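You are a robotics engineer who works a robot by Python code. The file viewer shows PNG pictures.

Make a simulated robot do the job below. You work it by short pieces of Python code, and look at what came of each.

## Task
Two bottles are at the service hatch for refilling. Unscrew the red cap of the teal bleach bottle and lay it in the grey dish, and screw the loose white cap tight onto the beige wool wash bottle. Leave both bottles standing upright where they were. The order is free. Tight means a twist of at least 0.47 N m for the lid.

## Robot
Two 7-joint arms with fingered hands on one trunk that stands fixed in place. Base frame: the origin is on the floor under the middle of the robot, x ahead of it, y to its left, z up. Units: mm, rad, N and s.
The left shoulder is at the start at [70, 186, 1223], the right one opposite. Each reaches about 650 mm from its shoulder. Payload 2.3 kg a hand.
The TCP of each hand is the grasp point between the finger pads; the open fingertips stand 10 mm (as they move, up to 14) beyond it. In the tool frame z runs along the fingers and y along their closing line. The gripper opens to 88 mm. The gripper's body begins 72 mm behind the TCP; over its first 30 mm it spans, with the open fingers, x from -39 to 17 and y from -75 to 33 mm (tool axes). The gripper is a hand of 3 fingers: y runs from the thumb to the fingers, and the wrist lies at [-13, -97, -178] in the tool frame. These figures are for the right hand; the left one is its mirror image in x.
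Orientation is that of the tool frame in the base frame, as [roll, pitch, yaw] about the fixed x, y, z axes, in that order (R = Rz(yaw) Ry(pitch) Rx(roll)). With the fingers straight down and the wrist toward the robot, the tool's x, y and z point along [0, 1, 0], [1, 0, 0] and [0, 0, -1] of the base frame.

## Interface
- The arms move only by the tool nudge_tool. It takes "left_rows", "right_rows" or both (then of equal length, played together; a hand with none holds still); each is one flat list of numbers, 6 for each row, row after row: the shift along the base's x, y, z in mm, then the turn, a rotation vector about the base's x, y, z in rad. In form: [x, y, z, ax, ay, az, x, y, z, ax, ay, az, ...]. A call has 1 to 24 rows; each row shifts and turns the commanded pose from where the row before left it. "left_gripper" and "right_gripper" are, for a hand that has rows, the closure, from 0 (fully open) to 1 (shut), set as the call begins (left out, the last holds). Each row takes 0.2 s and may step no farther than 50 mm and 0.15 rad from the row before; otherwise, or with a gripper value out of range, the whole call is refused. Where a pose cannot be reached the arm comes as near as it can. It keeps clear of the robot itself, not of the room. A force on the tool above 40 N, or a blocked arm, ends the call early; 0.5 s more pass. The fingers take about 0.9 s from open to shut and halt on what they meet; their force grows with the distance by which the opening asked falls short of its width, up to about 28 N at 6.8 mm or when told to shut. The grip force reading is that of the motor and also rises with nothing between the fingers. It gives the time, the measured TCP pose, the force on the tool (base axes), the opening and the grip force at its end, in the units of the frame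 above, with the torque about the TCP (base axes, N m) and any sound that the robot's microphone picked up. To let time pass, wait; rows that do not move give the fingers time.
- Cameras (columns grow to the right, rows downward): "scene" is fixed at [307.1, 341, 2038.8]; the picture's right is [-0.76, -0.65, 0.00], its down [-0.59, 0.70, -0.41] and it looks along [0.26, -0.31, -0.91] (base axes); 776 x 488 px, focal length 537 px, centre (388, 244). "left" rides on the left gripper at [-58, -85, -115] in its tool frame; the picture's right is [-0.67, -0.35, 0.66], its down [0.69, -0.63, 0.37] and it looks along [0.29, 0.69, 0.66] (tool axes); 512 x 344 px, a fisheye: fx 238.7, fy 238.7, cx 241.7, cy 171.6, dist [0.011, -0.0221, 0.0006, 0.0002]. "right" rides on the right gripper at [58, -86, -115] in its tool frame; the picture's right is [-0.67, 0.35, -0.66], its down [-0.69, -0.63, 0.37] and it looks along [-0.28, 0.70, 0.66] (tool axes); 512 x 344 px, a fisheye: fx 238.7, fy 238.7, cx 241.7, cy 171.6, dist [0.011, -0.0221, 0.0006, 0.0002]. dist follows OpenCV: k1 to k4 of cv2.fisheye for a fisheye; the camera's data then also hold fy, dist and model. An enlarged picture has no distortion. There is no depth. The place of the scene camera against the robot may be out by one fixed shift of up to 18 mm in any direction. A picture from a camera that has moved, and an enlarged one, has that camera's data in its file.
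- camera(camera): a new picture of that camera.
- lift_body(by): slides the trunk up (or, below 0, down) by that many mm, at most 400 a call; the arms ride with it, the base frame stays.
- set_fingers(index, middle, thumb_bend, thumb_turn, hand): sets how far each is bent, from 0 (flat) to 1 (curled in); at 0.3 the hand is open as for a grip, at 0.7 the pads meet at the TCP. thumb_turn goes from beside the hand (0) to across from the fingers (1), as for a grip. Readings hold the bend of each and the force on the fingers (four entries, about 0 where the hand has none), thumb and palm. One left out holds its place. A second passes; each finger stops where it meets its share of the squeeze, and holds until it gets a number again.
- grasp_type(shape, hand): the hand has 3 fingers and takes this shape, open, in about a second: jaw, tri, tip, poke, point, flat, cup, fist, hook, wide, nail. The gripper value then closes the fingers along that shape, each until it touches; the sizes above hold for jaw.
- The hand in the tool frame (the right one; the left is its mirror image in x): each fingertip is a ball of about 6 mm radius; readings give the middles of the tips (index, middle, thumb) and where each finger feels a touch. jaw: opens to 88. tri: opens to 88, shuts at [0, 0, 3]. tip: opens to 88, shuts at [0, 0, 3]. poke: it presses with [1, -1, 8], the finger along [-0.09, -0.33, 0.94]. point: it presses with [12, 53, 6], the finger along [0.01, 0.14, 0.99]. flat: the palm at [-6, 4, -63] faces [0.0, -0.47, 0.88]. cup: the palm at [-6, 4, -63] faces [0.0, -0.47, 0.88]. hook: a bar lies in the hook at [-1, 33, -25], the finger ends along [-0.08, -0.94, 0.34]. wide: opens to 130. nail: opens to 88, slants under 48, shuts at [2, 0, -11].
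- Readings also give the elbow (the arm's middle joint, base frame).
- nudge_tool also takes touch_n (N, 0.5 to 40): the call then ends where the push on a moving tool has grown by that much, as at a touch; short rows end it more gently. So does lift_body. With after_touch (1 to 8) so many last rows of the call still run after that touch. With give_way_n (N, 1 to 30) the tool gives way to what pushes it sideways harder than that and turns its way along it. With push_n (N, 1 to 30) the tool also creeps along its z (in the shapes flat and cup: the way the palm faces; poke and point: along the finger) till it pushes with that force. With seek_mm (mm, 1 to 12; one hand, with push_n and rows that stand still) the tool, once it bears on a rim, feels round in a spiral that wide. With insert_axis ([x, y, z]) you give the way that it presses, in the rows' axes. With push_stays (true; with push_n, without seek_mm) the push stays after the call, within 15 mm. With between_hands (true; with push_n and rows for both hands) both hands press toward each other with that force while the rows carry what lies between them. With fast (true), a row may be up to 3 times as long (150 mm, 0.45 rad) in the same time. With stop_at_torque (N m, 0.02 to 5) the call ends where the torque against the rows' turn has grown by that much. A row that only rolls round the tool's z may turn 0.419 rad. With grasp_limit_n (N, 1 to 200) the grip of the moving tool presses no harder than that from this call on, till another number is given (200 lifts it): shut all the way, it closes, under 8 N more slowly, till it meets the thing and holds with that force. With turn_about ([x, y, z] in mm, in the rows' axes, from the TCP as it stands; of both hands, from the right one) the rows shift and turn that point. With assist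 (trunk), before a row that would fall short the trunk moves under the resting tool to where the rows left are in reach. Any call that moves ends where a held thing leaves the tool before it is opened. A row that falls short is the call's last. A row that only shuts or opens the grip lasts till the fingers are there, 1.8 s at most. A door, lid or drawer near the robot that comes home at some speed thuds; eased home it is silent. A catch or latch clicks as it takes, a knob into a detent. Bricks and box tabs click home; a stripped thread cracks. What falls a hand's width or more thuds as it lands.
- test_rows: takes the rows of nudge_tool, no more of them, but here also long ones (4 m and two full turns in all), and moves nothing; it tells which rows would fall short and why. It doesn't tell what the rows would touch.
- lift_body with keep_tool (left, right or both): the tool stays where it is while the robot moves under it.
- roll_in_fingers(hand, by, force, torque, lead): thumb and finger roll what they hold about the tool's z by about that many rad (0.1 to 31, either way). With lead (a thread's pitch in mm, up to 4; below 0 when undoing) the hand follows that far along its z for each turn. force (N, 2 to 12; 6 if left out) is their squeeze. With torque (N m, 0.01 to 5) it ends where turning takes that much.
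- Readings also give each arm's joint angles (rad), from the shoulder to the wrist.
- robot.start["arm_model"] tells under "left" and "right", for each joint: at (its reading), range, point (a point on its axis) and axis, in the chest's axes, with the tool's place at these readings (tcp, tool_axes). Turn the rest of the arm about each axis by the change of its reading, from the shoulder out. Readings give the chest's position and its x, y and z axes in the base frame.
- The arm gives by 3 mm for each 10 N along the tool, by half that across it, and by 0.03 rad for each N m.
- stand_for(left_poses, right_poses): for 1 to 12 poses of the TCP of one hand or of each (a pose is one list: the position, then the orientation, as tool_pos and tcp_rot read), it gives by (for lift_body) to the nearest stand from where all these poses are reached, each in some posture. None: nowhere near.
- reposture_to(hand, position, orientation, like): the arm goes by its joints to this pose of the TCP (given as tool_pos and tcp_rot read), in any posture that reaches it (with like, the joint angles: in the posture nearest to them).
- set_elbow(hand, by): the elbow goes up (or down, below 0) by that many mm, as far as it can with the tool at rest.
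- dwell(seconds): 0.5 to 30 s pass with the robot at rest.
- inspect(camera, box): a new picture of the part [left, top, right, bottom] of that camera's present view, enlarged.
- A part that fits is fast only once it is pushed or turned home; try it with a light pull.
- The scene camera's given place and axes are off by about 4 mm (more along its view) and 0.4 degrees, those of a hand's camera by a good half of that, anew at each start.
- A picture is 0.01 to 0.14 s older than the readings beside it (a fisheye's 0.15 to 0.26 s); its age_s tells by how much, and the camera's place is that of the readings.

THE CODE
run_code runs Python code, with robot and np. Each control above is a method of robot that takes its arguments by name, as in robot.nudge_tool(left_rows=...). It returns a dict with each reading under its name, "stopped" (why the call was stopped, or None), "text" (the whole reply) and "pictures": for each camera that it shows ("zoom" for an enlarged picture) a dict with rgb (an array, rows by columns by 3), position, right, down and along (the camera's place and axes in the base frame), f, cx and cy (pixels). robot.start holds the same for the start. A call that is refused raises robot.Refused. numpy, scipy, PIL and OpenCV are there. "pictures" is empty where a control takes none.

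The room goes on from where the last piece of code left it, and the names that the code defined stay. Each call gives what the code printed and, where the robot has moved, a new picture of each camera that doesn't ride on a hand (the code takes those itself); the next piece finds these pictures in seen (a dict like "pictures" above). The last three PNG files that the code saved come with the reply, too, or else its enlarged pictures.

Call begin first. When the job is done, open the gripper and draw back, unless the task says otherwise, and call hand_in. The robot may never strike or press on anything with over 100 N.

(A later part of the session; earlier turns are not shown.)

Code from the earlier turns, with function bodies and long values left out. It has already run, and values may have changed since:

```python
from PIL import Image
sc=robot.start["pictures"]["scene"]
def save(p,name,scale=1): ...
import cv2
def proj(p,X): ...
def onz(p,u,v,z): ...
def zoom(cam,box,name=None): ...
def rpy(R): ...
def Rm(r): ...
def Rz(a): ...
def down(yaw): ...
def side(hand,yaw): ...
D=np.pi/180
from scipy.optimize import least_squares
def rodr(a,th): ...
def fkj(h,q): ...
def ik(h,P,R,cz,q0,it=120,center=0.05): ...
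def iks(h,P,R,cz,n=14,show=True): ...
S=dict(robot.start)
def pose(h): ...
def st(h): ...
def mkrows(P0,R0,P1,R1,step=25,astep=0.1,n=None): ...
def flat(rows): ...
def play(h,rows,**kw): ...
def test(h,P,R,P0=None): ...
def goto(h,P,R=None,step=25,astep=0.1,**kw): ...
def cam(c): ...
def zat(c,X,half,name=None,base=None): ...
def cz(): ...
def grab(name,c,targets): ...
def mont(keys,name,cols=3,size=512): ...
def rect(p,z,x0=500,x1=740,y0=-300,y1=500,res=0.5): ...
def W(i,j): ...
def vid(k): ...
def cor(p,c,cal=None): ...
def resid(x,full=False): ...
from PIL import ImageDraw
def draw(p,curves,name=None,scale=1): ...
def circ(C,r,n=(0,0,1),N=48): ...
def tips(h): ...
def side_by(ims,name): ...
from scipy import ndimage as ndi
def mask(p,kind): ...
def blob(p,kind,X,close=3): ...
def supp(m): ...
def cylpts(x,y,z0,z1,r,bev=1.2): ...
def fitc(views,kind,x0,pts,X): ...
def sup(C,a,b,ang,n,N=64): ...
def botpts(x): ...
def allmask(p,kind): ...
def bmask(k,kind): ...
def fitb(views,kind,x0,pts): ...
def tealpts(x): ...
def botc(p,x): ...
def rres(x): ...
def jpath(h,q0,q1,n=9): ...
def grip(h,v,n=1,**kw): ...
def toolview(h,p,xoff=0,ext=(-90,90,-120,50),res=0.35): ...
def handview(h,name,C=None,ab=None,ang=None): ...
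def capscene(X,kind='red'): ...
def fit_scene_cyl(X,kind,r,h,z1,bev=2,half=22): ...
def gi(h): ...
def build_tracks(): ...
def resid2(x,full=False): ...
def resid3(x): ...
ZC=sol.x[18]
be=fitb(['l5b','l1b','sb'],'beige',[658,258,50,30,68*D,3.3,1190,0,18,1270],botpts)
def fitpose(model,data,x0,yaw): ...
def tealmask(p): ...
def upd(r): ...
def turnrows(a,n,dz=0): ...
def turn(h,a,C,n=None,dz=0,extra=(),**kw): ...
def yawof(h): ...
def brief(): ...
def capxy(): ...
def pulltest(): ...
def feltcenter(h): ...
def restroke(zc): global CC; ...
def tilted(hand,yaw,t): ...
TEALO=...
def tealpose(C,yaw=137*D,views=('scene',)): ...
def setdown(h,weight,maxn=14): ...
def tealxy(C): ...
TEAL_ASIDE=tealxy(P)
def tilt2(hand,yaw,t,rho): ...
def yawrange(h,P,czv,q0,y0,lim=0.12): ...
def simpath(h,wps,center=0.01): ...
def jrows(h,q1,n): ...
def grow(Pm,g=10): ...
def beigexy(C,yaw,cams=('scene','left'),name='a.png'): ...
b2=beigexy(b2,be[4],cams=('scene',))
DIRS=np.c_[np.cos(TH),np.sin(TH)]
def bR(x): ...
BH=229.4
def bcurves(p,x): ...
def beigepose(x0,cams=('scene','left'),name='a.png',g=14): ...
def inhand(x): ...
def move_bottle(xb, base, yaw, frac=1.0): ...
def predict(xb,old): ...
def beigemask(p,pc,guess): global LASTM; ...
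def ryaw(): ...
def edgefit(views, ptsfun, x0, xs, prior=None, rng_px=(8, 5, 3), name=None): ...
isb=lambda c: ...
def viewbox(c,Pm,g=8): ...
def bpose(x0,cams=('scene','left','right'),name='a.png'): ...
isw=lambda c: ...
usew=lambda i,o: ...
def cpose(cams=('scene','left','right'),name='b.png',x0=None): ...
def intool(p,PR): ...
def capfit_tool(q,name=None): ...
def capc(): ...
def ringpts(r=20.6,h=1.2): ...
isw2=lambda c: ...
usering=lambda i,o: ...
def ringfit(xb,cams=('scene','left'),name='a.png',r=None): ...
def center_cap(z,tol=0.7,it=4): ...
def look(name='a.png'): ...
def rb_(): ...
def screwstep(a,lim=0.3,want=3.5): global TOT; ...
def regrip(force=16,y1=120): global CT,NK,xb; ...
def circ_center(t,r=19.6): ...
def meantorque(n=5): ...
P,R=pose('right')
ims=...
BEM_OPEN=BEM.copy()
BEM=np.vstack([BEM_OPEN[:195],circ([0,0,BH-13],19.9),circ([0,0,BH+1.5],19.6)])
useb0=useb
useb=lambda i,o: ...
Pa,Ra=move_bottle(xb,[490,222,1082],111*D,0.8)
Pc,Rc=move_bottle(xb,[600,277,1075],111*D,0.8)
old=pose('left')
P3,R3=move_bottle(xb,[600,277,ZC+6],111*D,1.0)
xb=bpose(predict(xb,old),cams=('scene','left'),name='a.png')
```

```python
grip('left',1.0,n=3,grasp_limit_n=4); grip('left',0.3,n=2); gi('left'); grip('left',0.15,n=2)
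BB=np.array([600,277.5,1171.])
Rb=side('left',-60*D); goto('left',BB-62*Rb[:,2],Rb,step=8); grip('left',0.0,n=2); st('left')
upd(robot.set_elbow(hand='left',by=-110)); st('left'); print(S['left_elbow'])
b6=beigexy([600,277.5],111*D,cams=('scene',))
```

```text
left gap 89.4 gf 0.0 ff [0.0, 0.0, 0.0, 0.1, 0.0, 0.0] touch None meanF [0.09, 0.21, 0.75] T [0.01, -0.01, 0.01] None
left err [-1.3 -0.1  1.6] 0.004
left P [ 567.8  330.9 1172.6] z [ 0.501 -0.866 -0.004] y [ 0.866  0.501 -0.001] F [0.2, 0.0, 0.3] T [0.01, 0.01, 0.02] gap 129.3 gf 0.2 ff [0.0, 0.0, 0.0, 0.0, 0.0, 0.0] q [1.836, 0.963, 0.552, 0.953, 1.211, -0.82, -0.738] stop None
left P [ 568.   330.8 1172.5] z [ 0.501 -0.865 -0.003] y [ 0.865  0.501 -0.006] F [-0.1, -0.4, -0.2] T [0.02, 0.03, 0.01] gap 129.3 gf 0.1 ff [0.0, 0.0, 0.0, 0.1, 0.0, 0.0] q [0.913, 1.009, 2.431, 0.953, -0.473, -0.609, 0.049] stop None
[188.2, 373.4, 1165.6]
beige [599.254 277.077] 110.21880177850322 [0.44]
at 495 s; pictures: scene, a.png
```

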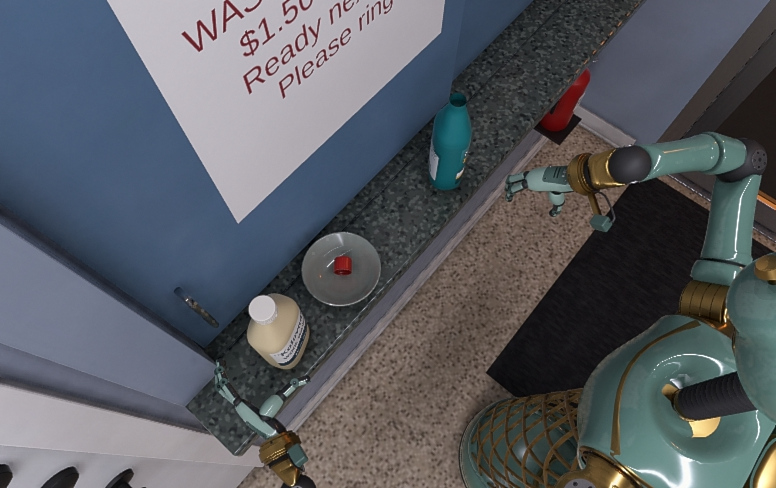

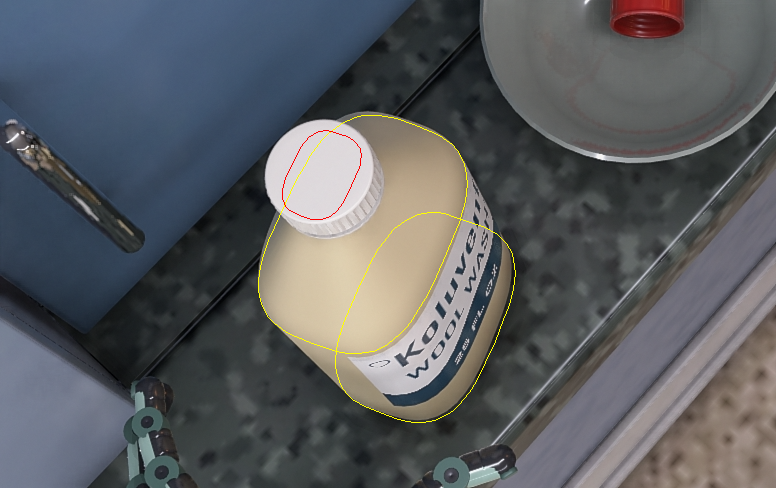

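```python
BB=np.array([b6[0],b6[1],1171.]); yb=b6[2]/D-90
for y in (-40,-20,0,yb):
    Rb=side('left',y*D); goto('left',BB-62*Rb[:,2],Rb,step=15,astep=0.08)
st('left'); zb=Rb[:,2]
b7=beigexy(b6,b6[2],cams=('scene',),name='b.png')
if np.linalg.norm(b7[:2]-b6[:2])<3:
    goto('left',BB-5*zb,Rb,step=5,touch_n=2); gi('left')
    grip('left',0.14,n=2); gi('left')
    for f in (4,4,10,16):
        grip('left',1.0,n=3,grasp_limit_n=f); gi('left')
    xb=bpose(np.array([b7[0]+2,b7[1],ZC,0,0.01,b7[2]]),cams=('scene','left'),name='a.png'); inhand(xb); old=pose('left')
```

```text
left err [ 2.1  0.2 -0.7] 0.004
left err [-1.7 -1.  -0.8] 0.003
left err [-0.3  0.4  0.4] 0.009
left err [ 2.3  1.6 -1.8] 0.006
left P [ 543.4  257.2 1169.2] z [ 0.939  0.345 -0.006] y [-0.345  0.939 -0.001] F [-0.7, -0.1, 0.1] T [-0.01, 0.02, 0.04] gap 129.3 gf 0.1 ff [0.0, 0.0, 0.0, 0.1, 0.0, 0.1] q [1.049, 0.435, 2.023, 1.52, -0.548, 1.929, -0.176] stop None
beige [599.141 277.094] 110.19770628003705 [0.41]
left err [-2.  -1.6  2.3] 0.004
left gap 129.3 gf 0.0 ff [0.0, 0.0, 0.1, 0.1, 0.0, 0.0] touch None meanF None T [-0.01, 0.0, 0.04] None
left gap 110.6 gf 0.0 ff [0.0, 0.1, 0.0, 0.0, 0.0, 0.0] touch None meanF [0.06, -0.17, -0.06] T [0.0, 0.01, 0.01] None
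left gap 89.9 gf 3.7 ff [4.5, 2.6, 0.0, 0.1, 6.7, 0.0] touch [[-6.6, 42.1, -10.9], [9.3, 45.1, 4.5], [-1.4, -47.5, -8.8]] meanF [-0.61, 0.33, 0.3] T [0.01, -0.05, -0.03] None
left gap 92.4 gf 4.3 ff [4.2, 2.0, 0.0, 0.0, 5.9, 0.1] touch [[-5.3, 42.3, -11.2], [8.8, 44.6, 4.7], [-0.9, -47.4, -7.7]] meanF [-0.96, 0.32, 0.18] T [-0.02, -0.01, 0.02] None
left gap 90.7 gf 10.1 ff [9.6, 3.8, 0.1, 0.1, 13.4, 0.0] touch [[-6.3, 42.3, -10.3], [8.5, 43.5, 4.0], [0.3, -48.1, -7.0]] meanF [-0.39, 0.67, 0.91] T [-0.02, -0.01, 0.01] None
left gap 90.4 gf 15.6 ff [12.5, 6.2, 0.1, 0.0, 19.3, 0.0] touch [[-6.3, 41.9, -9.1], [8.9, 43.7, 3.7], [-0.7, -48.6, -6.9]] meanF [-0.63, 0.49, 1.1] T [-0.07, -0.02, 0.0] None
base [ 601.867  275.942 1047.079] tilt [0.398 1.136] yaw 112.1 neck [ 606.416  274.35  1276.428] [(77, 0.24), (70, 0.12)]
axis at grip (tool) [ 0.    -3.32   9.514] dir [-1.    -0.018  0.019] base x 126.4
at 511 s; pictures: scene, b.png, a.png
```

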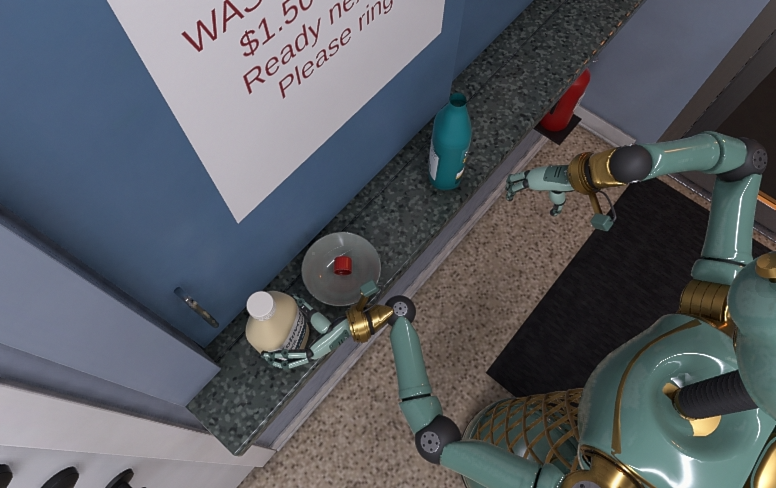

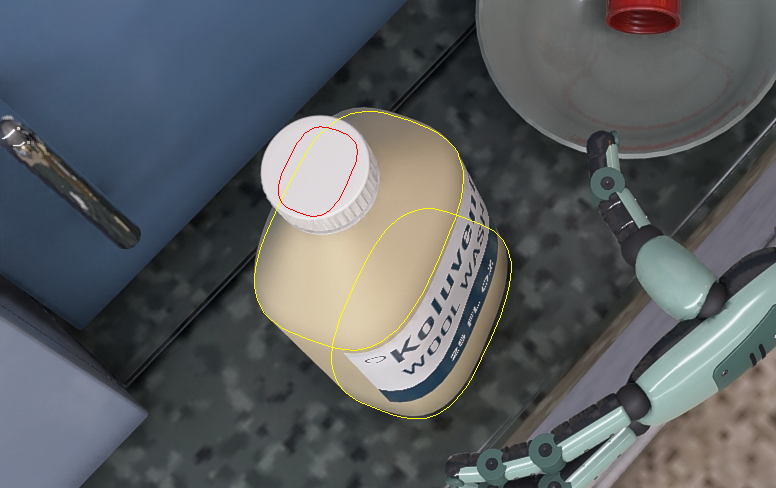

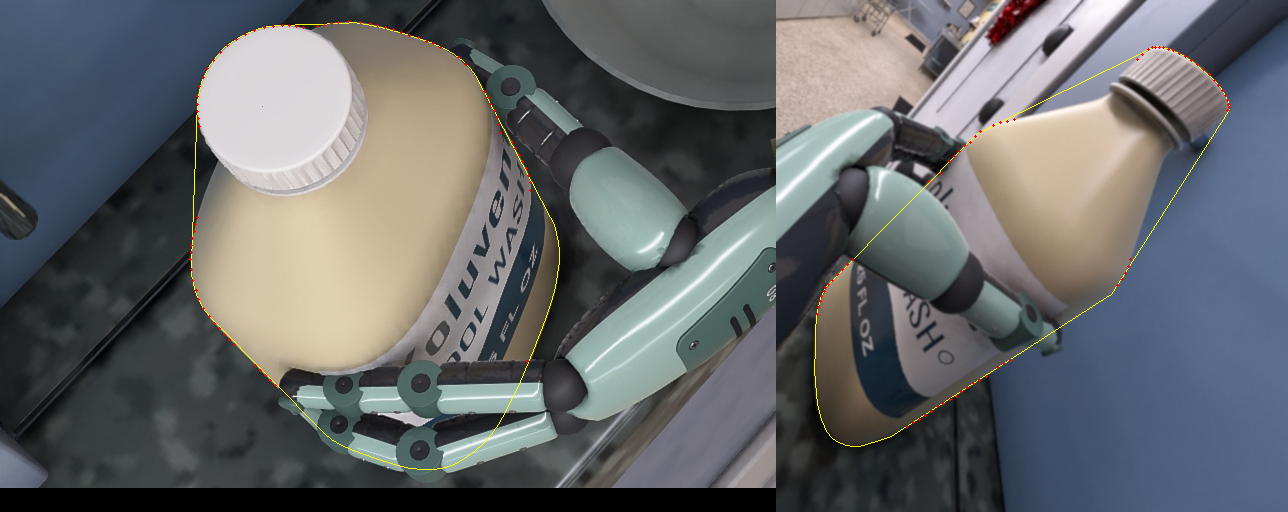

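```python
play('left',[[0,0,2,0,0,0]]*4); gi('left')
P2,R2=move_bottle(xb,[612,279,xb[2]+9],80*D,1.0); P3,R3=move_bottle(xb,[644,275,xb[2]+9],67*D,1.0)
goto('left',P2,R2,step=5,astep=0.05); gi('left')
goto('left',P3,R3,step=5,astep=0.05); gi('left'); st('left')
xb=bpose(predict(xb,old),cams=('scene','left'),name='b.png'); inhand(xb); old=pose('left')
P3,R3=move_bottle(xb,[643.5,275.5,ZC+6],67*D,0.85)
goto('left',P3,R3,step=3,astep=0.02)
for i in range(10):
    play('left',[[0,0,-1.5,0,0,0]]+[[0]*6]*3); print(S['left_tool_pos'],S['left_mean force'],S['left_ft_torque'])
    if S['left_mean force'][2]>-0.5: break
xb=bpose(predict(xb,old),cams=('scene','left'),name='a.png'); st('left')
```

```text
left gap 82.9 gf 16.0 ff [11.4, 8.0, 0.1, 0.0, 19.8, 0.0] touch [[-6.1, 43.6, -7.4], [10.3, 46.9, 4.5], [1.7, -46.6, -6.0]] meanF None T [0.01, 0.02, 0.02] None
left err [ 0.3  0.  -1.4] 0.003
left gap 82.4 gf 16.0 ff [11.8, 7.1, 0.0, 0.0, 19.2, 0.0] touch [[-5.1, 43.8, -5.3], [9.1, 44.9, 4.6], [0.3, -46.3, -6.1]] meanF None T [0.05, -0.01, -0.02] None
left err [-0.5 -0.1  1.2] 0.005
left gap 81.6 gf 16.0 ff [12.9, 7.4, 0.0, 0.0, 21.0, 0.0] touch [[-5.9, 42.8, -6.2], [9.7, 44.9, 5.3], [1.3, -47.7, -5.6]] meanF None T [0.0, 0.0, 0.0] None
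left P [ 635.7  282.1 1191.2] z [ 0.906 -0.423  0.022] y [ 0.423  0.906 -0.02 ] F [-0.7, 0.5, -2.3] T [0.0, 0.0, 0.0] gap 81.6 gf 16.0 ff [12.9, 7.4, 0.0, 0.0, 21.0, 0.0] q [1.121, 0.833, 2.059, 1.375, -0.239, 0.67, -0.082] stop None
base [ 643.665  278.132 1060.926] tilt [1.869 2.06 ] yaw 64.5 neck [ 651.91   270.653 1290.056] [(41, 0.23), (78, 0.43)]
axis at grip (tool) [ 0.    -2.102 14.964] dir [-0.997 -0.034  0.068] base x 130.4
left err [ 0.3 -2.1  0.5] 0.005
[631.0, 282.1, 1179.5] [0.14, 0.13, -3.01] [0.0, 0.0, 0.02]
[630.1, 281.9, 1177.1] [0.23, -0.15, -2.78] [0.0, 0.02, -0.01]
[629.6, 282.9, 1176.5] [-0.34, 0.17, 0.25] [0.07, -0.03, 0.03]
base [ 640.468  275.785 1046.887] tilt [0.637 1.324] yaw 66.9 neck [ 645.77   273.235 1276.212] [(38, 0.17), (83, 0.44)]
left P [ 629.6  282.9 1176.5] z [ 0.922 -0.382  0.061] y [ 0.384  0.923 -0.026] F [-0.2, 1.4, 0.1] T [0.07, -0.03, 0.03] gap 81.7 gf 15.4 ff [14.2, 7.0, 0.0, 0.1, 21.4, 0.0] q [1.019, 0.791, 2.129, 1.37, -0.386, 0.712, 0.009] stop None
at 523 s; pictures: scene, b.png, a.png
```

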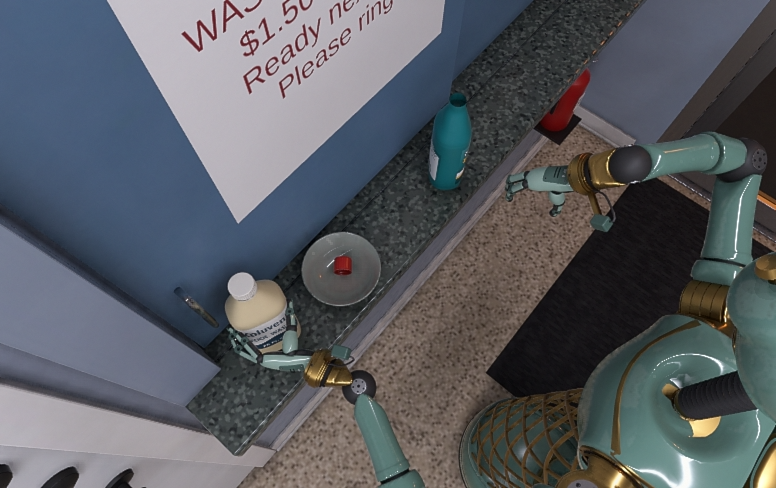

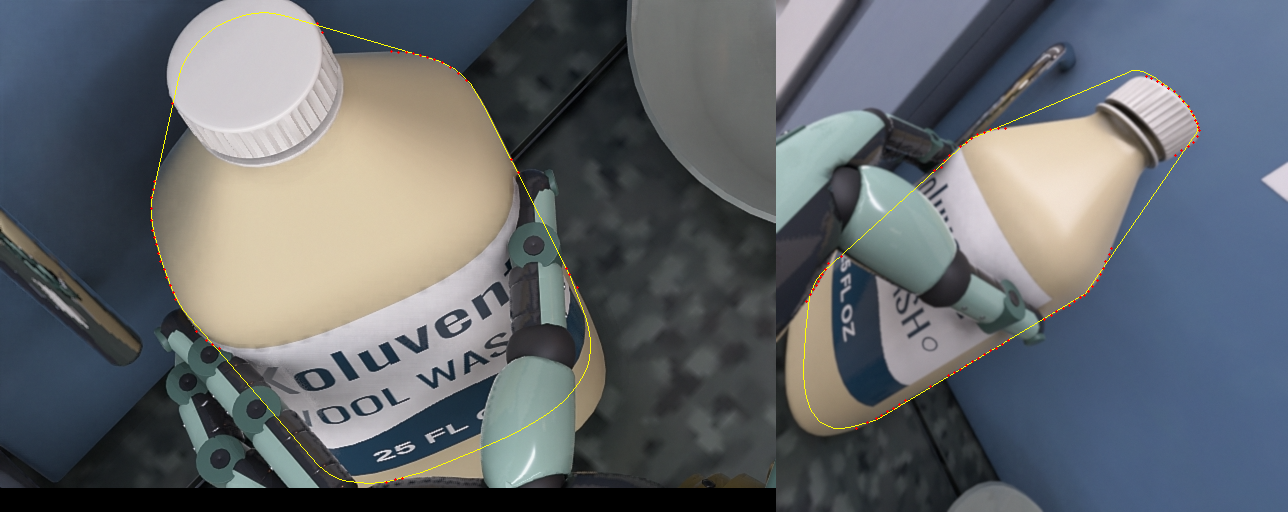

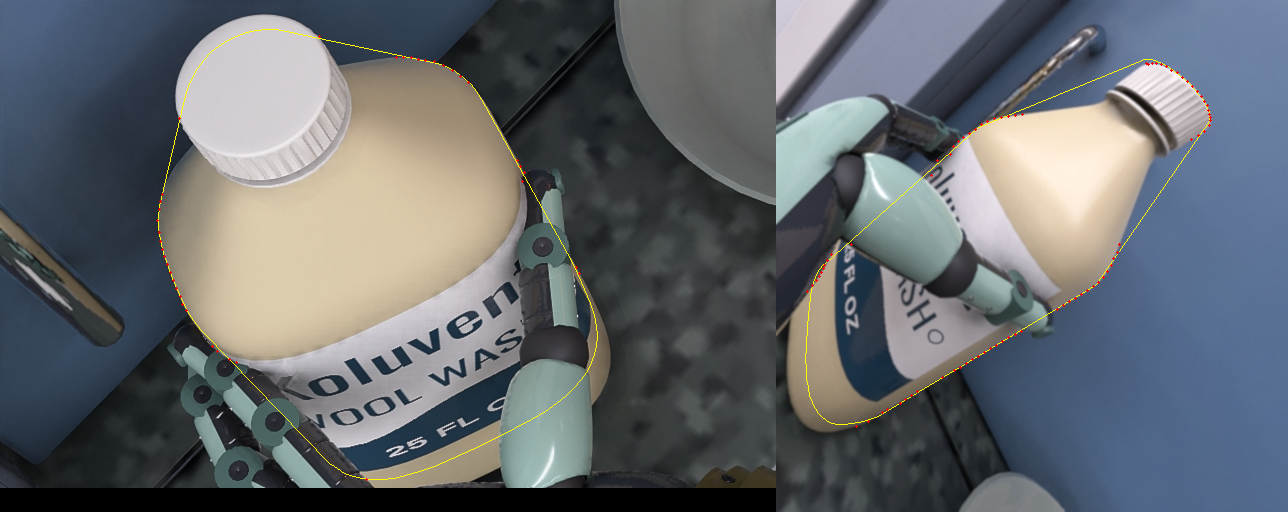

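```python
g=xb.copy(); g[:2]+=[-7,3]; g[3]+=1.0*D; g[4]+=2.2*D
xb=bpose(g,cams=('scene','left'),name='b.png'); inhand(xb); old=pose('left')
play('left',[[0,0,2,0,0,0]]*2)
P3,R3=move_bottle(xb,[643.5,275.5,ZC+7],67*D,1.0)
goto('left',P3,R3,step=3,astep=0.02)
for i in range(10):
    play('left',[[0,0,-1.5,0,0,0]]+[[0]*6]*3); print(S['left_tool_pos'],S['left_mean force'],S['left_ft_torque'])
    if S['left_mean force'][2]>-0.5: break
xb=bpose(predict(xb,old),cams=('scene','left'),name='a.png'); inhand(xb); gi('left')
```

```text
base [ 631.92   278.231 1048.317] tilt [1.582 4.605] yaw 63.6 neck [ 650.334  271.904 1276.89 ] [(66, 0.24), (92, 0.21)]
axis at grip (tool) [ 0.    -2.74  14.947] dir [-0.989 -0.021  0.146] base x 128.2
left err [-0.  -0.3 -0.3] 0.005
[631.3, 281.9, 1179.6] [-0.04, 0.06, -2.86] [0.05, 0.0, 0.02]
[632.3, 282.4, 1178.4] [0.22, 0.33, -2.92] [0.03, -0.02, -0.02]
[630.7, 282.7, 1176.7] [-0.02, 0.03, -3.0] [0.0, 0.0, -0.02]
[631.7, 281.6, 1175.3] [-0.22, 0.23, -2.58] [0.03, 0.06, -0.03]
[631.2, 282.7, 1174.3] [-0.38, 0.34, -0.99] [0.05, 0.0, -0.01]
[631.0, 282.6, 1173.7] [-0.8, 1.1, 1.96] [0.12, 0.0, 0.0]
base [ 641.441  275.491 1046.464] tilt [0.233 1.194] yaw 68.5 neck [ 646.22   274.557 1275.812] [(59, 0.23), (83, 0.23)]
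axis at grip (tool) [ 0.    -2.902 15.093] dir [-0.986 -0.018  0.168] base x 127.7
left gap 81.7 gf 15.7 ff [12.4, 7.0, 0.1, 0.0, 19.4, 0.0] touch [[-5.0, 41.4, -3.4], [9.2, 44.2, 5.2], [-1.0, -46.5, -5.5]] meanF [-0.8, 1.1, 1.96] T [0.12, 0.0, 0.0] None
at 530 s; pictures: scene, b.png, a.png
```

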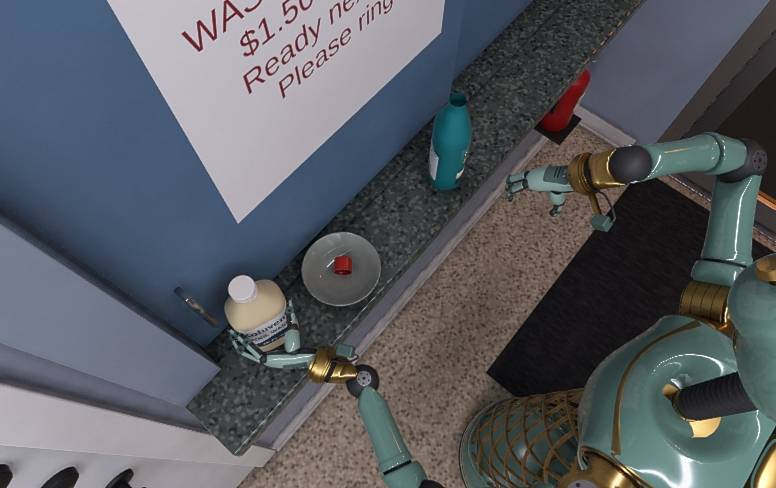

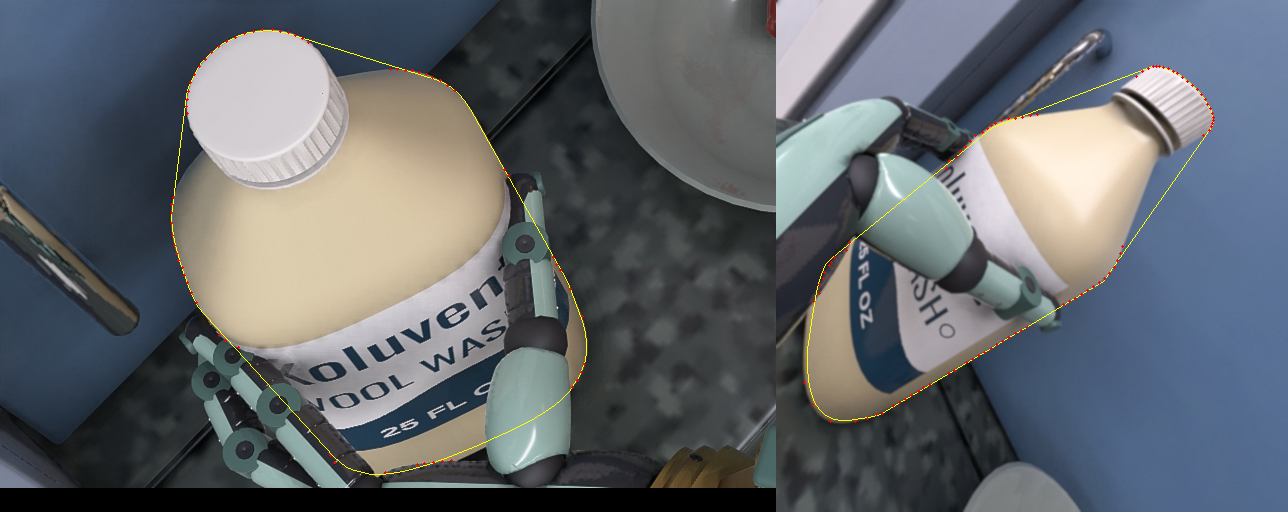

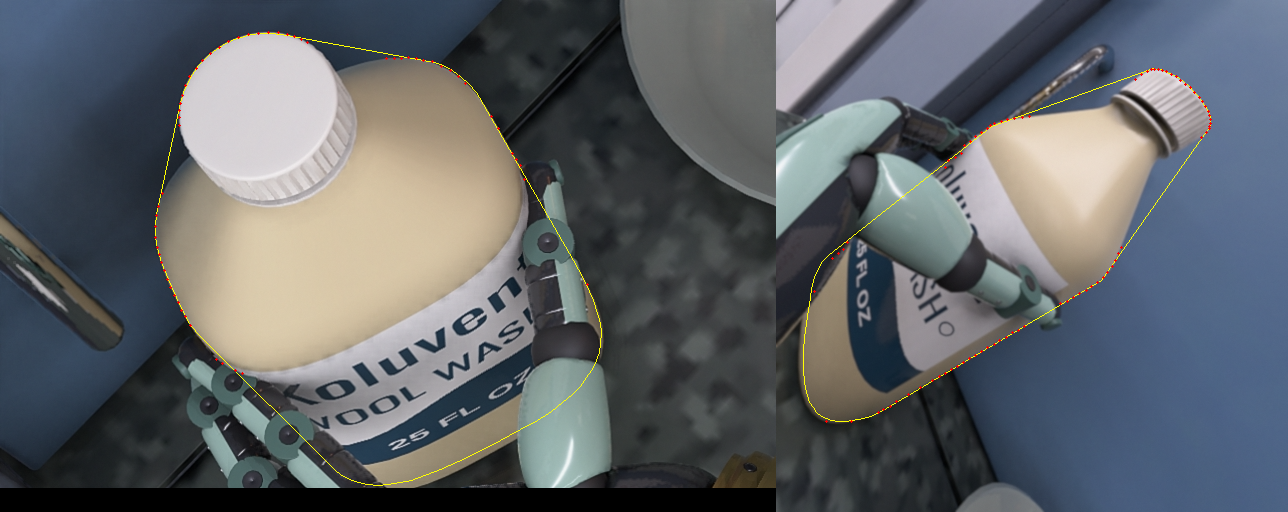

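```python
grip('left',1.0,n=3,grasp_limit_n=4); grip('left',0.15,n=3); gi('left')
P,R=pose('left'); zh=np.r_[R[:2,2],0];zh/=np.linalg.norm(zh)
play('left',[list(-4*zh)+[0,0,0]]*3+[list(-10*zh)+[0,0,0]]*6); gi('left')
goto('left',[490,330,1200],side('left',-30*D),step=15)
bF=beigexy([641,276],68*D,cams=('scene',)); print('from start',np.linalg.norm(bF[:2]-be[:2]),'from shifted',np.linalg.norm(bF[:2]-b2[:2]))
goto('right',[400,-230,1140],down(20*D),step=20); st('right')
qs,e,pts=ik('right',[445,-320,1170],side('right',45*D),cz(),[1.688,1.74,1.127,2.026,-1.2,0.302,1.1],center=0.0);print(qs,e)
jpath('right',S['right_joint angles'],qs)
rows=jrows('right',qs,16); print(robot.test_rows(right_rows=flat(rows))['text'])
```

```text
left gap 110.7 gf 0.1 ff [0.1, 0.0, 0.0, 0.1, 0.0, 0.1] touch None meanF [-0.22, 0.11, 0.22] T [0.0, 0.02, 0.0] None
left gap 110.7 gf 0.0 ff [0.1, 0.1, 0.0, 0.1, 0.0, 0.1] touch None meanF None T [0.0, 0.0, -0.02] None
left err [0.7 2.5 0.1] 0.002
beige [639.117 276.149] 69.87216238654224 [0.64]
from start 26.875967696482007 from shifted 34.37363841390277
right err [-2.  -2.3 -1.1] 0.001
right P [ 398.  -232.3 1138.9] z [-0.001 -0.    -1.   ] y [ 0.939  0.343 -0.001] F [-0.3, 0.4, -0.9] T [-0.03, 0.03, 0.03] gap 65.1 gf 0.0 ff [0.0, 0.0, 0.0, 0.0, 0.0, 0.0] q [2.218, 1.304, 1.22, 2.051, -1.553, -1.14, 0.428] stop None
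[ 1.688  1.765  1.126  2.03  -1.231  0.32   1.081] 0.0004176279579803508
0.0 [ 398. -232. 1141.] elbow [ 143. -401. 1275.] wrist [ 311. -277. 1318.]
0.12 [ 406. -215. 1134.] elbow [ 135. -405. 1263.] wrist [ 312. -292. 1296.]
0.25 [ 415. -204. 1133.] elbow [ 126. -409. 1253.] wrist [ 311. -305. 1275.]
0.38 [ 424. -201. 1137.] elbow [ 116. -411. 1243.] wrist [ 307. -319. 1253.]
0.5 [ 434. -207. 1143.] elbow [ 104. -413. 1235.] wrist [ 300. -332. 1232.]
0.62 [ 442. -223. 1151.] elbow [  92. -415. 1229.] wrist [ 291. -344. 1211.]
0.75 [ 448. -247. 1159.] elbow [  79. -415. 1224.] wrist [ 280. -356. 1192.]
0.88 [ 450. -280. 1165.] elbow [  65. -415. 1221.] wrist [ 266. -367. 1174.]
1.0 [ 445. -320. 1170.] elbow [  51. -414. 1220.] wrist [ 251. -377. 1157.]
every row is in reach
right fingertips at the last pose, as now bent (base frame): [[476.0, -346.0, 1173.0], [476.0, -345.0, 1159.0], [419.0, -291.0, 1168.0]]
at 540 s; pictures: scene, a.png
```

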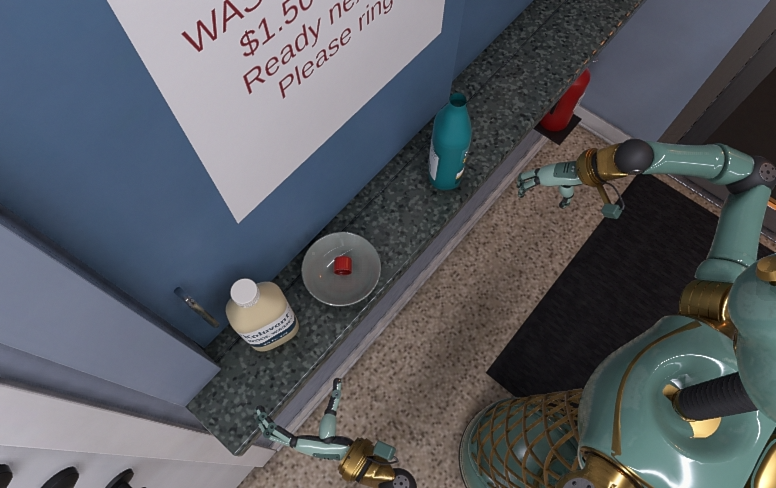

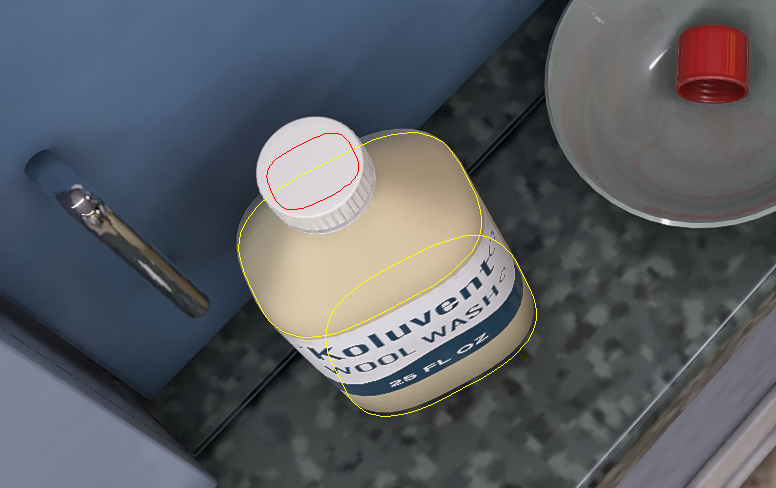

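```python
play('right',rows); st('right')
upd(robot.grasp_type(shape='wide',hand='right'))
t1=tealxy(TEAL_ASIDE)
TB=np.array([t1[0],t1[1],1176.]); Rs=side('right',t1[2]-90*D); zs=Rs[:,2]
print(test('right',TB-100*zs,Rs))
goto('right',TB-100*zs,Rs,step=15); t2=tealxy(t1)
if np.linalg.norm(t2[:2]-t1[:2])<3:
    goto('right',TB-55*zs,Rs,step=10); t2=tealxy(t1); st('right')
```

```text
right P [ 445.7 -320.4 1167.2] z [ 0.703  0.711 -0.006] y [ 0.711 -0.703 -0.   ] F [0.1, -0.5, 0.6] T [0.01, 0.0, 0.01] gap 65.1 gf 0.0 ff [0.0, 0.0, 0.0, 0.0, 0.0, 0.0] q [2.283, 1.871, 0.665, 2.018, -1.026, 0.15, 0.759] stop None
teal [ 603.465 -204.432] 135.02848385812504 247.80887935899213 0.18527911257526442
every row is in reach
right fingertips at the last pose, as now bent (base frame): [[574.0, -333.0, 1181.0], [575.0, -330.0, 1167.0], [476.0, -233.0, 1175.0]]
right err [ 1.2 -0.6  0.6] 0.005
teal [ 603.445 -204.433] 135.09200635509657 247.8336647995459 0.21293091747286724
right err [-0.2  1.2 -0.3] 0.005
teal [ 603.464 -204.42 ] 135.07871460302317 247.84393625356614 0.2259987019228526
right P [ 564.4 -242.1 1175.7] z [0.703 0.711 0.002] y [ 0.711 -0.703  0.002] F [-0.5, 0.6, 0.6] T [-0.02, -0.03, -0.02] gap 130.0 gf 0.0 ff [0.0, 0.0, 0.0, 0.0, 0.1, 0.0] q [2.103, 0.951, 0.496, 1.712, -0.744, 0.726, 1.133] stop None
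at 549 s; pictures: scene, a.png
```

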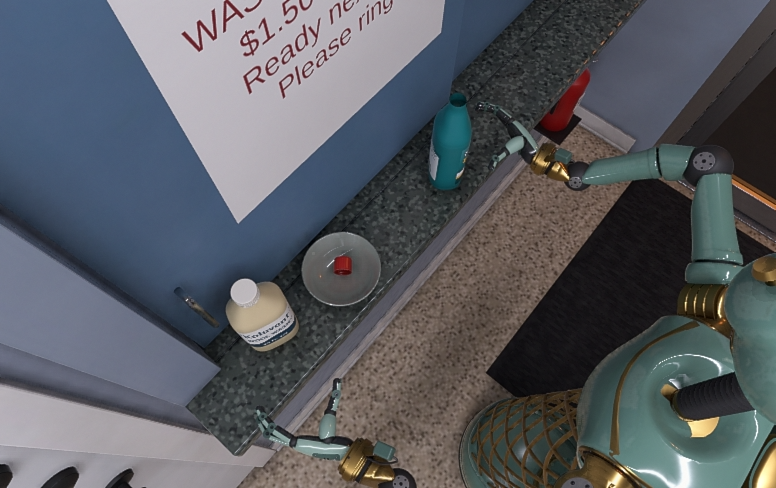

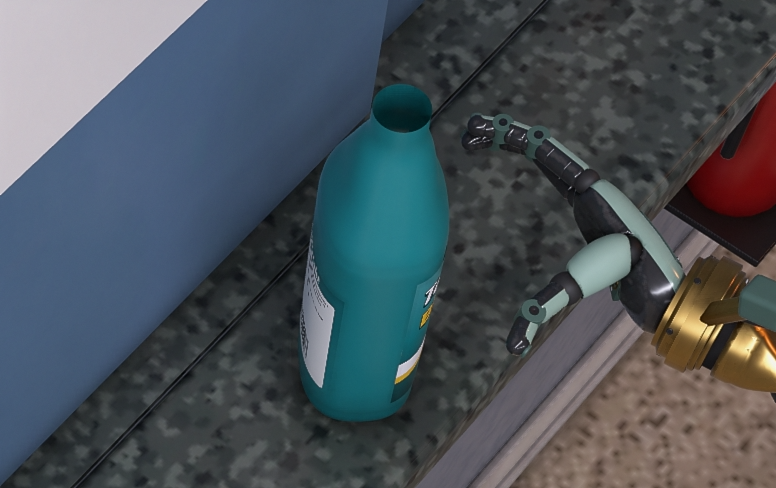

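```python
goto('right',TB-1*zs,Rs,step=6,touch_n=2.5); gi('right')
grip('right',0.17,n=2); gi('right')
for f in (4,4,10,200):
    grip('right',1.0,n=3,grasp_limit_n=f); gi('right')
TG0=pose('right')
TM=np.vstack([TEALO[:195],circ([0,0,247.8],14.3)])
def teal_tilt(x0,z,name='a.png'):
    p=zat('scene',np.r_[x0[:2],1170],70);pc=cor(p,'s')
    im=np.asarray(p['rgb']).astype(int);R_,G,B=im[...,0],im[...,1],im[...,2]
    m=ndi.binary_opening((G>R_*1.9+8)&(B<G*1.3),iterations=3);lab,n=ndi.label(m);s=ndi.sum(m,lab,range(1,n+1));sp=supp(np.isin(lab,1+np.nonzero(s>500)[0]))
    f=lambda x:TM@bR(x).T+np.r_[x[:2],z]
    so=least_squares(lambda x:np.r_[((proj(pc,f(x))@DIRS.T).max(0)-sp)*900/pc['f'],x[2]-z],np.r_[x0[:2],z,x0[3:]],loss='soft_l1',f_scale=0.5,x_scale=[1,1,1,.01,.01,.02]);x=so.x
    print('teal base',x[:3],'tilt',x[3:5]/D,'yaw',x[5]/D,np.median(np.abs(so.fun)))
    hl=cv2.convexHull(proj(pc,f(x)).astype(np.float32))[:,0];I=Image.fromarray(p['rgb']);ImageDraw.Draw(I).line([tuple(v) for v in np.vstack([hl,hl[:1]])],fill='yellow');I.save(name)
    return x
xt=teal_tilt(np.r_[t1[:2],ZC,0,0,t1[2]],ZC+0.5)
play('right',[[0,0,2.5,0,0,0]]*4+[[0]*6]*4); gi('right')
xt=teal_tilt(xt,ZC+pose('right')[0][2]-TG0[0][2]-1)
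```

```text
right err [ 0.1 -1.3 -0.5] 0.002
right gap 130.0 gf 0.0 ff [0.0, 0.0, 0.0, 0.0, 0.0, 0.0] touch None meanF None T [0.01, -0.02, -0.01] None
right gap 106.9 gf 0.0 ff [0.0, 0.0, 0.0, 0.1, 0.0, 0.0] touch None meanF [0.02, -0.22, 0.06] T [0.03, 0.0, -0.02] None
right gap 82.9 gf 3.9 ff [0.7, 1.8, 0.1, 0.1, 3.3, 0.1] touch [[6.1, 36.8, -16.1], [-9.0, 41.9, 2.5], [1.2, -43.4, -3.7]] meanF [-0.37, -0.56, 0.17] T [-0.04, 0.04, -0.02] None
right gap 78.3 gf 4.0 ff [0.8, 1.7, 0.0, 0.0, 3.3, 0.1] touch [[6.1, 36.1, -16.3], [-9.1, 40.8, 3.4], [-0.4, -44.4, -6.3]] meanF [-1.54, -0.42, 0.41] T [-0.02, 0.05, -0.01] None
right gap 82.4 gf 9.8 ff [7.3, 6.1, 0.1, 0.0, 12.6, 0.0] touch [[6.1, 35.9, -12.7], [-8.9, 41.2, 3.1], [0.3, -45.6, -4.0]] meanF [-1.0, -0.39, 1.02] T [0.01, -0.02, 0.0] None
right gap 81.7 gf 28.4 ff [16.3, 13.3, 0.0, 0.0, 29.7, 0.1] touch [[4.7, 41.6, 1.2], [-9.1, 41.7, 3.5], [-0.6, -43.7, -4.0]] meanF [-1.03, -0.57, 1.14] T [0.01, 0.05, 0.05] None
teal base [ 603.781 -200.997 1044.715] tilt [-1.002  1.693] yaw 131.53497174802945 0.1577000965376444
right gap 82.8 gf 28.2 ff [16.6, 13.8, 0.0, 0.1, 29.8, 0.0] touch [[4.7, 42.1, 1.6], [-9.8, 42.3, 2.8], [-2.1, -44.4, -4.1]] meanF [0.2, -0.16, -6.46] T [-0.03, -0.02, 0.03] None
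teal base [ 602.426 -207.961 1052.015] tilt [-4.134  3.007] yaw 132.6002685542919 0.17208303647043544
at 560 s; pictures: scene, a.png
```

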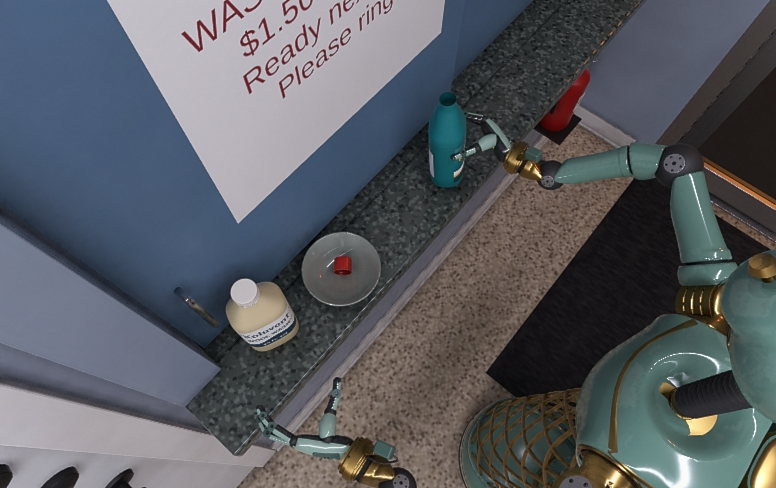

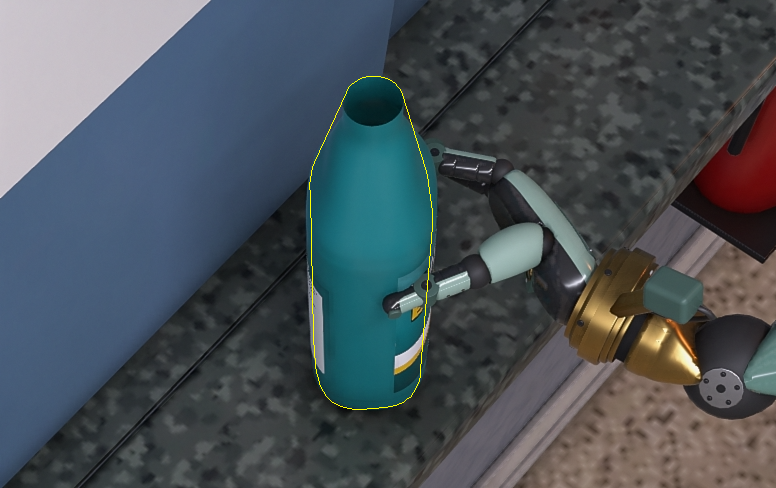

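```python
def move_obj(h,x,base,yaw,frac=1.0):
    P,R=pose(h); Rt=Rz(yaw-x[5])@bR(np.r_[0,0,0,x[3]*(1-frac),x[4]*(1-frac),x[5]]); M=Rt@bR(x).T
    return np.array(base)+M@(P-x[:3]),M@R
HOME=[598.7,-29.5]
P1,R1=move_obj('right',xt,[605,-203,ZC+10],134*D); P2,R2=move_obj('right',xt,HOME+[ZC+10],137*D)
print(test('right',P2,R2))
goto('right',P1,R1,step=2,astep=0.02); gi('right')
goto('right',P2,R2,step=8); gi('right'); st('right')
xt=teal_tilt(np.r_[HOME,0,0,0,137*D],ZC+9,'b.png')
P3,R3=move_obj('right',xt,HOME+[ZC+5],137*D,0.9)
goto('right',P3,R3,step=2,astep=0.02)
setdown('right',6.5)
xt=teal_tilt(np.r_[HOME,0,0,0,137*D],ZC+0.5)
```

```text
every row is in reach
right fingertips at the last pose, as now bent (base frame): [[629.0, -64.0, 1191.0], [629.0, -64.0, 1177.0], [557.0, -4.0, 1185.0]]
right err [-2.   2.2  0.4] 0.004
right gap 82.8 gf 28.1 ff [16.5, 12.5, 0.1, 0.0, 28.6, 0.1] touch [[4.3, 42.3, 1.9], [-9.3, 41.9, 2.8], [-1.1, -44.3, -2.8]] meanF None T [-0.07, 0.02, 0.0] None
right err [ 1.2 -0.8  1. ] 0.009
right gap 82.4 gf 28.1 ff [14.2, 13.3, 0.0, 0.0, 27.0, 0.0] touch [[4.1, 42.5, 2.6], [-9.3, 42.9, 3.1], [-1.7, -44.2, -2.9]] meanF None T [-0.04, 0.05, -0.01] None
right P [ 594.8  -39.3 1187.6] z [0.647 0.757 0.089] y [ 0.761 -0.648 -0.022] F [-0.9, -0.1, -6.8] T [-0.04, 0.05, -0.01] gap 82.4 gf 28.1 ff [14.2, 13.3, 0.0, 0.0, 27.0, 0.0] q [1.904, 0.316, 0.752, 1.573, -0.22, 1.018, 0.953] stop None
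teal base [ 595.022  -32.39  1053.215] tilt [-0.708  2.315] yaw 137.32708691053708 0.17783988016202207
right err [0.1 1.  0.8] 0.003
[594.4, -37.6, 1181.5] [-0.09, 0.09, -6.67] [-0.06, 0.02, 0.0]
[593.9, -36.7, 1180.0] [-0.02, -0.11, -6.47] [-0.07, 0.05, 0.02]
[593.2, -37.8, 1179.1] [0.19, -0.27, -6.13] [-0.06, 0.03, 0.01]
[593.9, -37.5, 1177.7] [0.0, -0.28, -6.5] [-0.02, 0.07, 0.01]
[592.2, -38.5, 1176.9] [0.02, -0.77, -3.54] [-0.04, -0.01, -0.01]
[593.0, -39.1, 1174.6] [0.63, -1.8, -0.81] [-0.08, -0.08, -0.07]
[592.0, -39.2, 1175.3] [1.08, -2.74, 1.24] [-0.12, -0.03, 0.01]
teal base [ 598.351  -31.339 1044.715] tilt [ 0.036 -0.289] yaw 135.9948953483573 0.22222956696616197
at 576 s; pictures: scene, b.png, a.png
```

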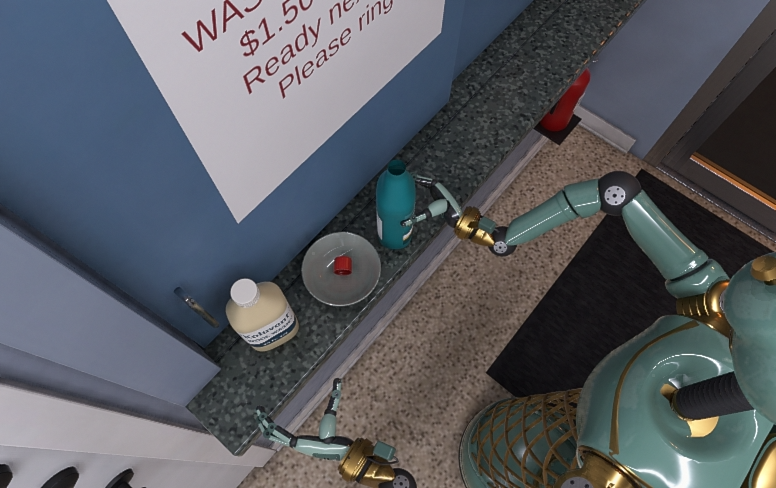

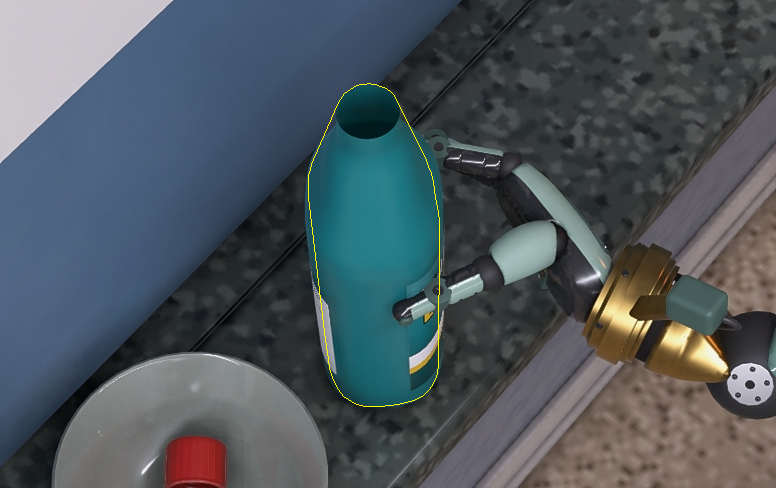

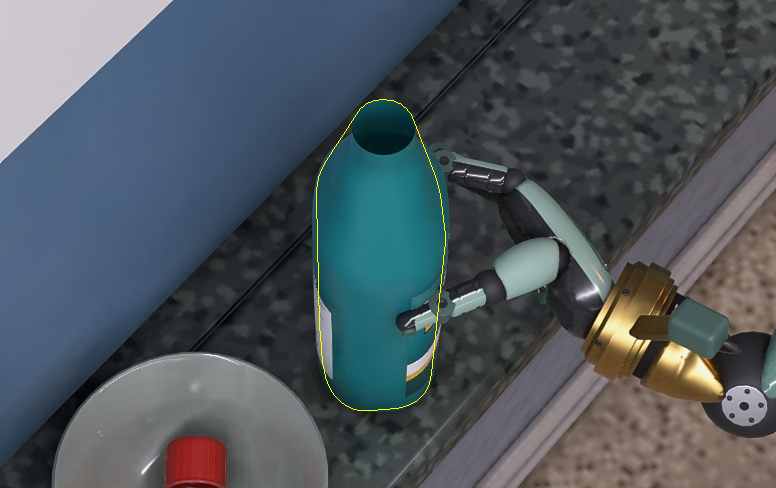

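```python
grip('right',1.0,n=3,grasp_limit_n=4); grip('right',0.22,n=3); gi('right'); grip('right',0.0,n=2); gi('right')
P,R=pose('right'); zh=np.r_[R[:2,2],0];zh/=np.linalg.norm(zh)
play('right',[list(-5*zh)+[0,0,0]]*3+[list(-12*zh)+[0,0,0]]*7); gi('right')
goto('right',[440,-190,1180],side('right',52*D),step=15)
goto('left',[440,320,1200],side('left',-45*D),step=15)
upd(robot.dwell(seconds=3)); st('left'); st('right')
tF=tealxy(HOME); print('teal off by',np.linalg.norm(tF[:2]-HOME))
bF=beigexy([640,276],69*D,cams=('scene',),name='b.png'); print('beige from start',np.linalg.norm(bF[:2]-be[:2]))
pz=zoom('scene',[200,140,440,400]); 
ims=[Image.fromarray(viewbox(c,np.vstack([circ([640,276,1278],21),circ([640,276,1248],21)]),12)['rgb']) for c in('left','right')]
side_by(ims,'b.png'); save(pz,'a.png',1.5)
z0=cor(sc,'s'); A=np.asarray(sc['rgb']).astype(np.uint8); B=np.asarray(cam('scene')['rgb']).astype(np.uint8)
Image.fromarray(np.hstack([A[120:420,170:470],B[120:420,170:470]])).resize((1200,600),Image.LANCZOS).save('c.png')
```

```text
right gap 102.6 gf 0.1 ff [0.0, 0.1, 0.0, 0.0, 0.0, 0.0] touch None meanF [0.32, -0.55, 0.0] T [0.0, 0.02, 0.04] None
right gap 129.6 gf 0.0 ff [0.0, 0.0, 0.0, 0.1, 0.0, 0.0] touch None meanF [0.07, -0.13, 0.34] T [-0.02, -0.02, 0.01] None
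right gap 129.6 gf 0.2 ff [0.0, 0.0, 0.1, 0.0, 0.0, 0.0] touch None meanF None T [0.03, 0.02, -0.01] None
right err [ 2.9  0.1 -1.9] 0.01
left err [-0.4  1.3 -0.2] 0.004
left P [ 439.6  321.  1199.9] z [ 0.709 -0.705  0.004] y [0.705 0.709 0.001] F [0.7, -0.3, 0.1] T [0.0, -0.01, -0.01] gap 110.7 gf 0.1 ff [0.1, 0.0, 0.0, 0.0, 0.0, 0.0] q [0.977, 1.824, 1.848, 2.096, -1.141, 0.372, 1.14] stop None
right P [ 441.6 -189.4 1180.5] z [ 0.621  0.784 -0.005] y [ 0.784 -0.62   0.006] F [0.1, 0.2, 0.7] T [0.01, 0.0, 0.0] gap 129.6 gf 0.2 ff [0.0, 0.1, 0.0, 0.0, 0.0, 0.0] q [2.573, 1.182, 0.049, 2.358, -0.757, 0.904, 0.826] stop None
teal [597.584 -31.549] 132.5268601666138 247.23766601376246 0.2503974809318064
teal off by 2.3332150411738946
beige [639.102 276.127] 70.17589766303783 [0.66]
beige from start 26.8700378967239
at 589 s; pictures: scene, b.png, a.png, c.png
```

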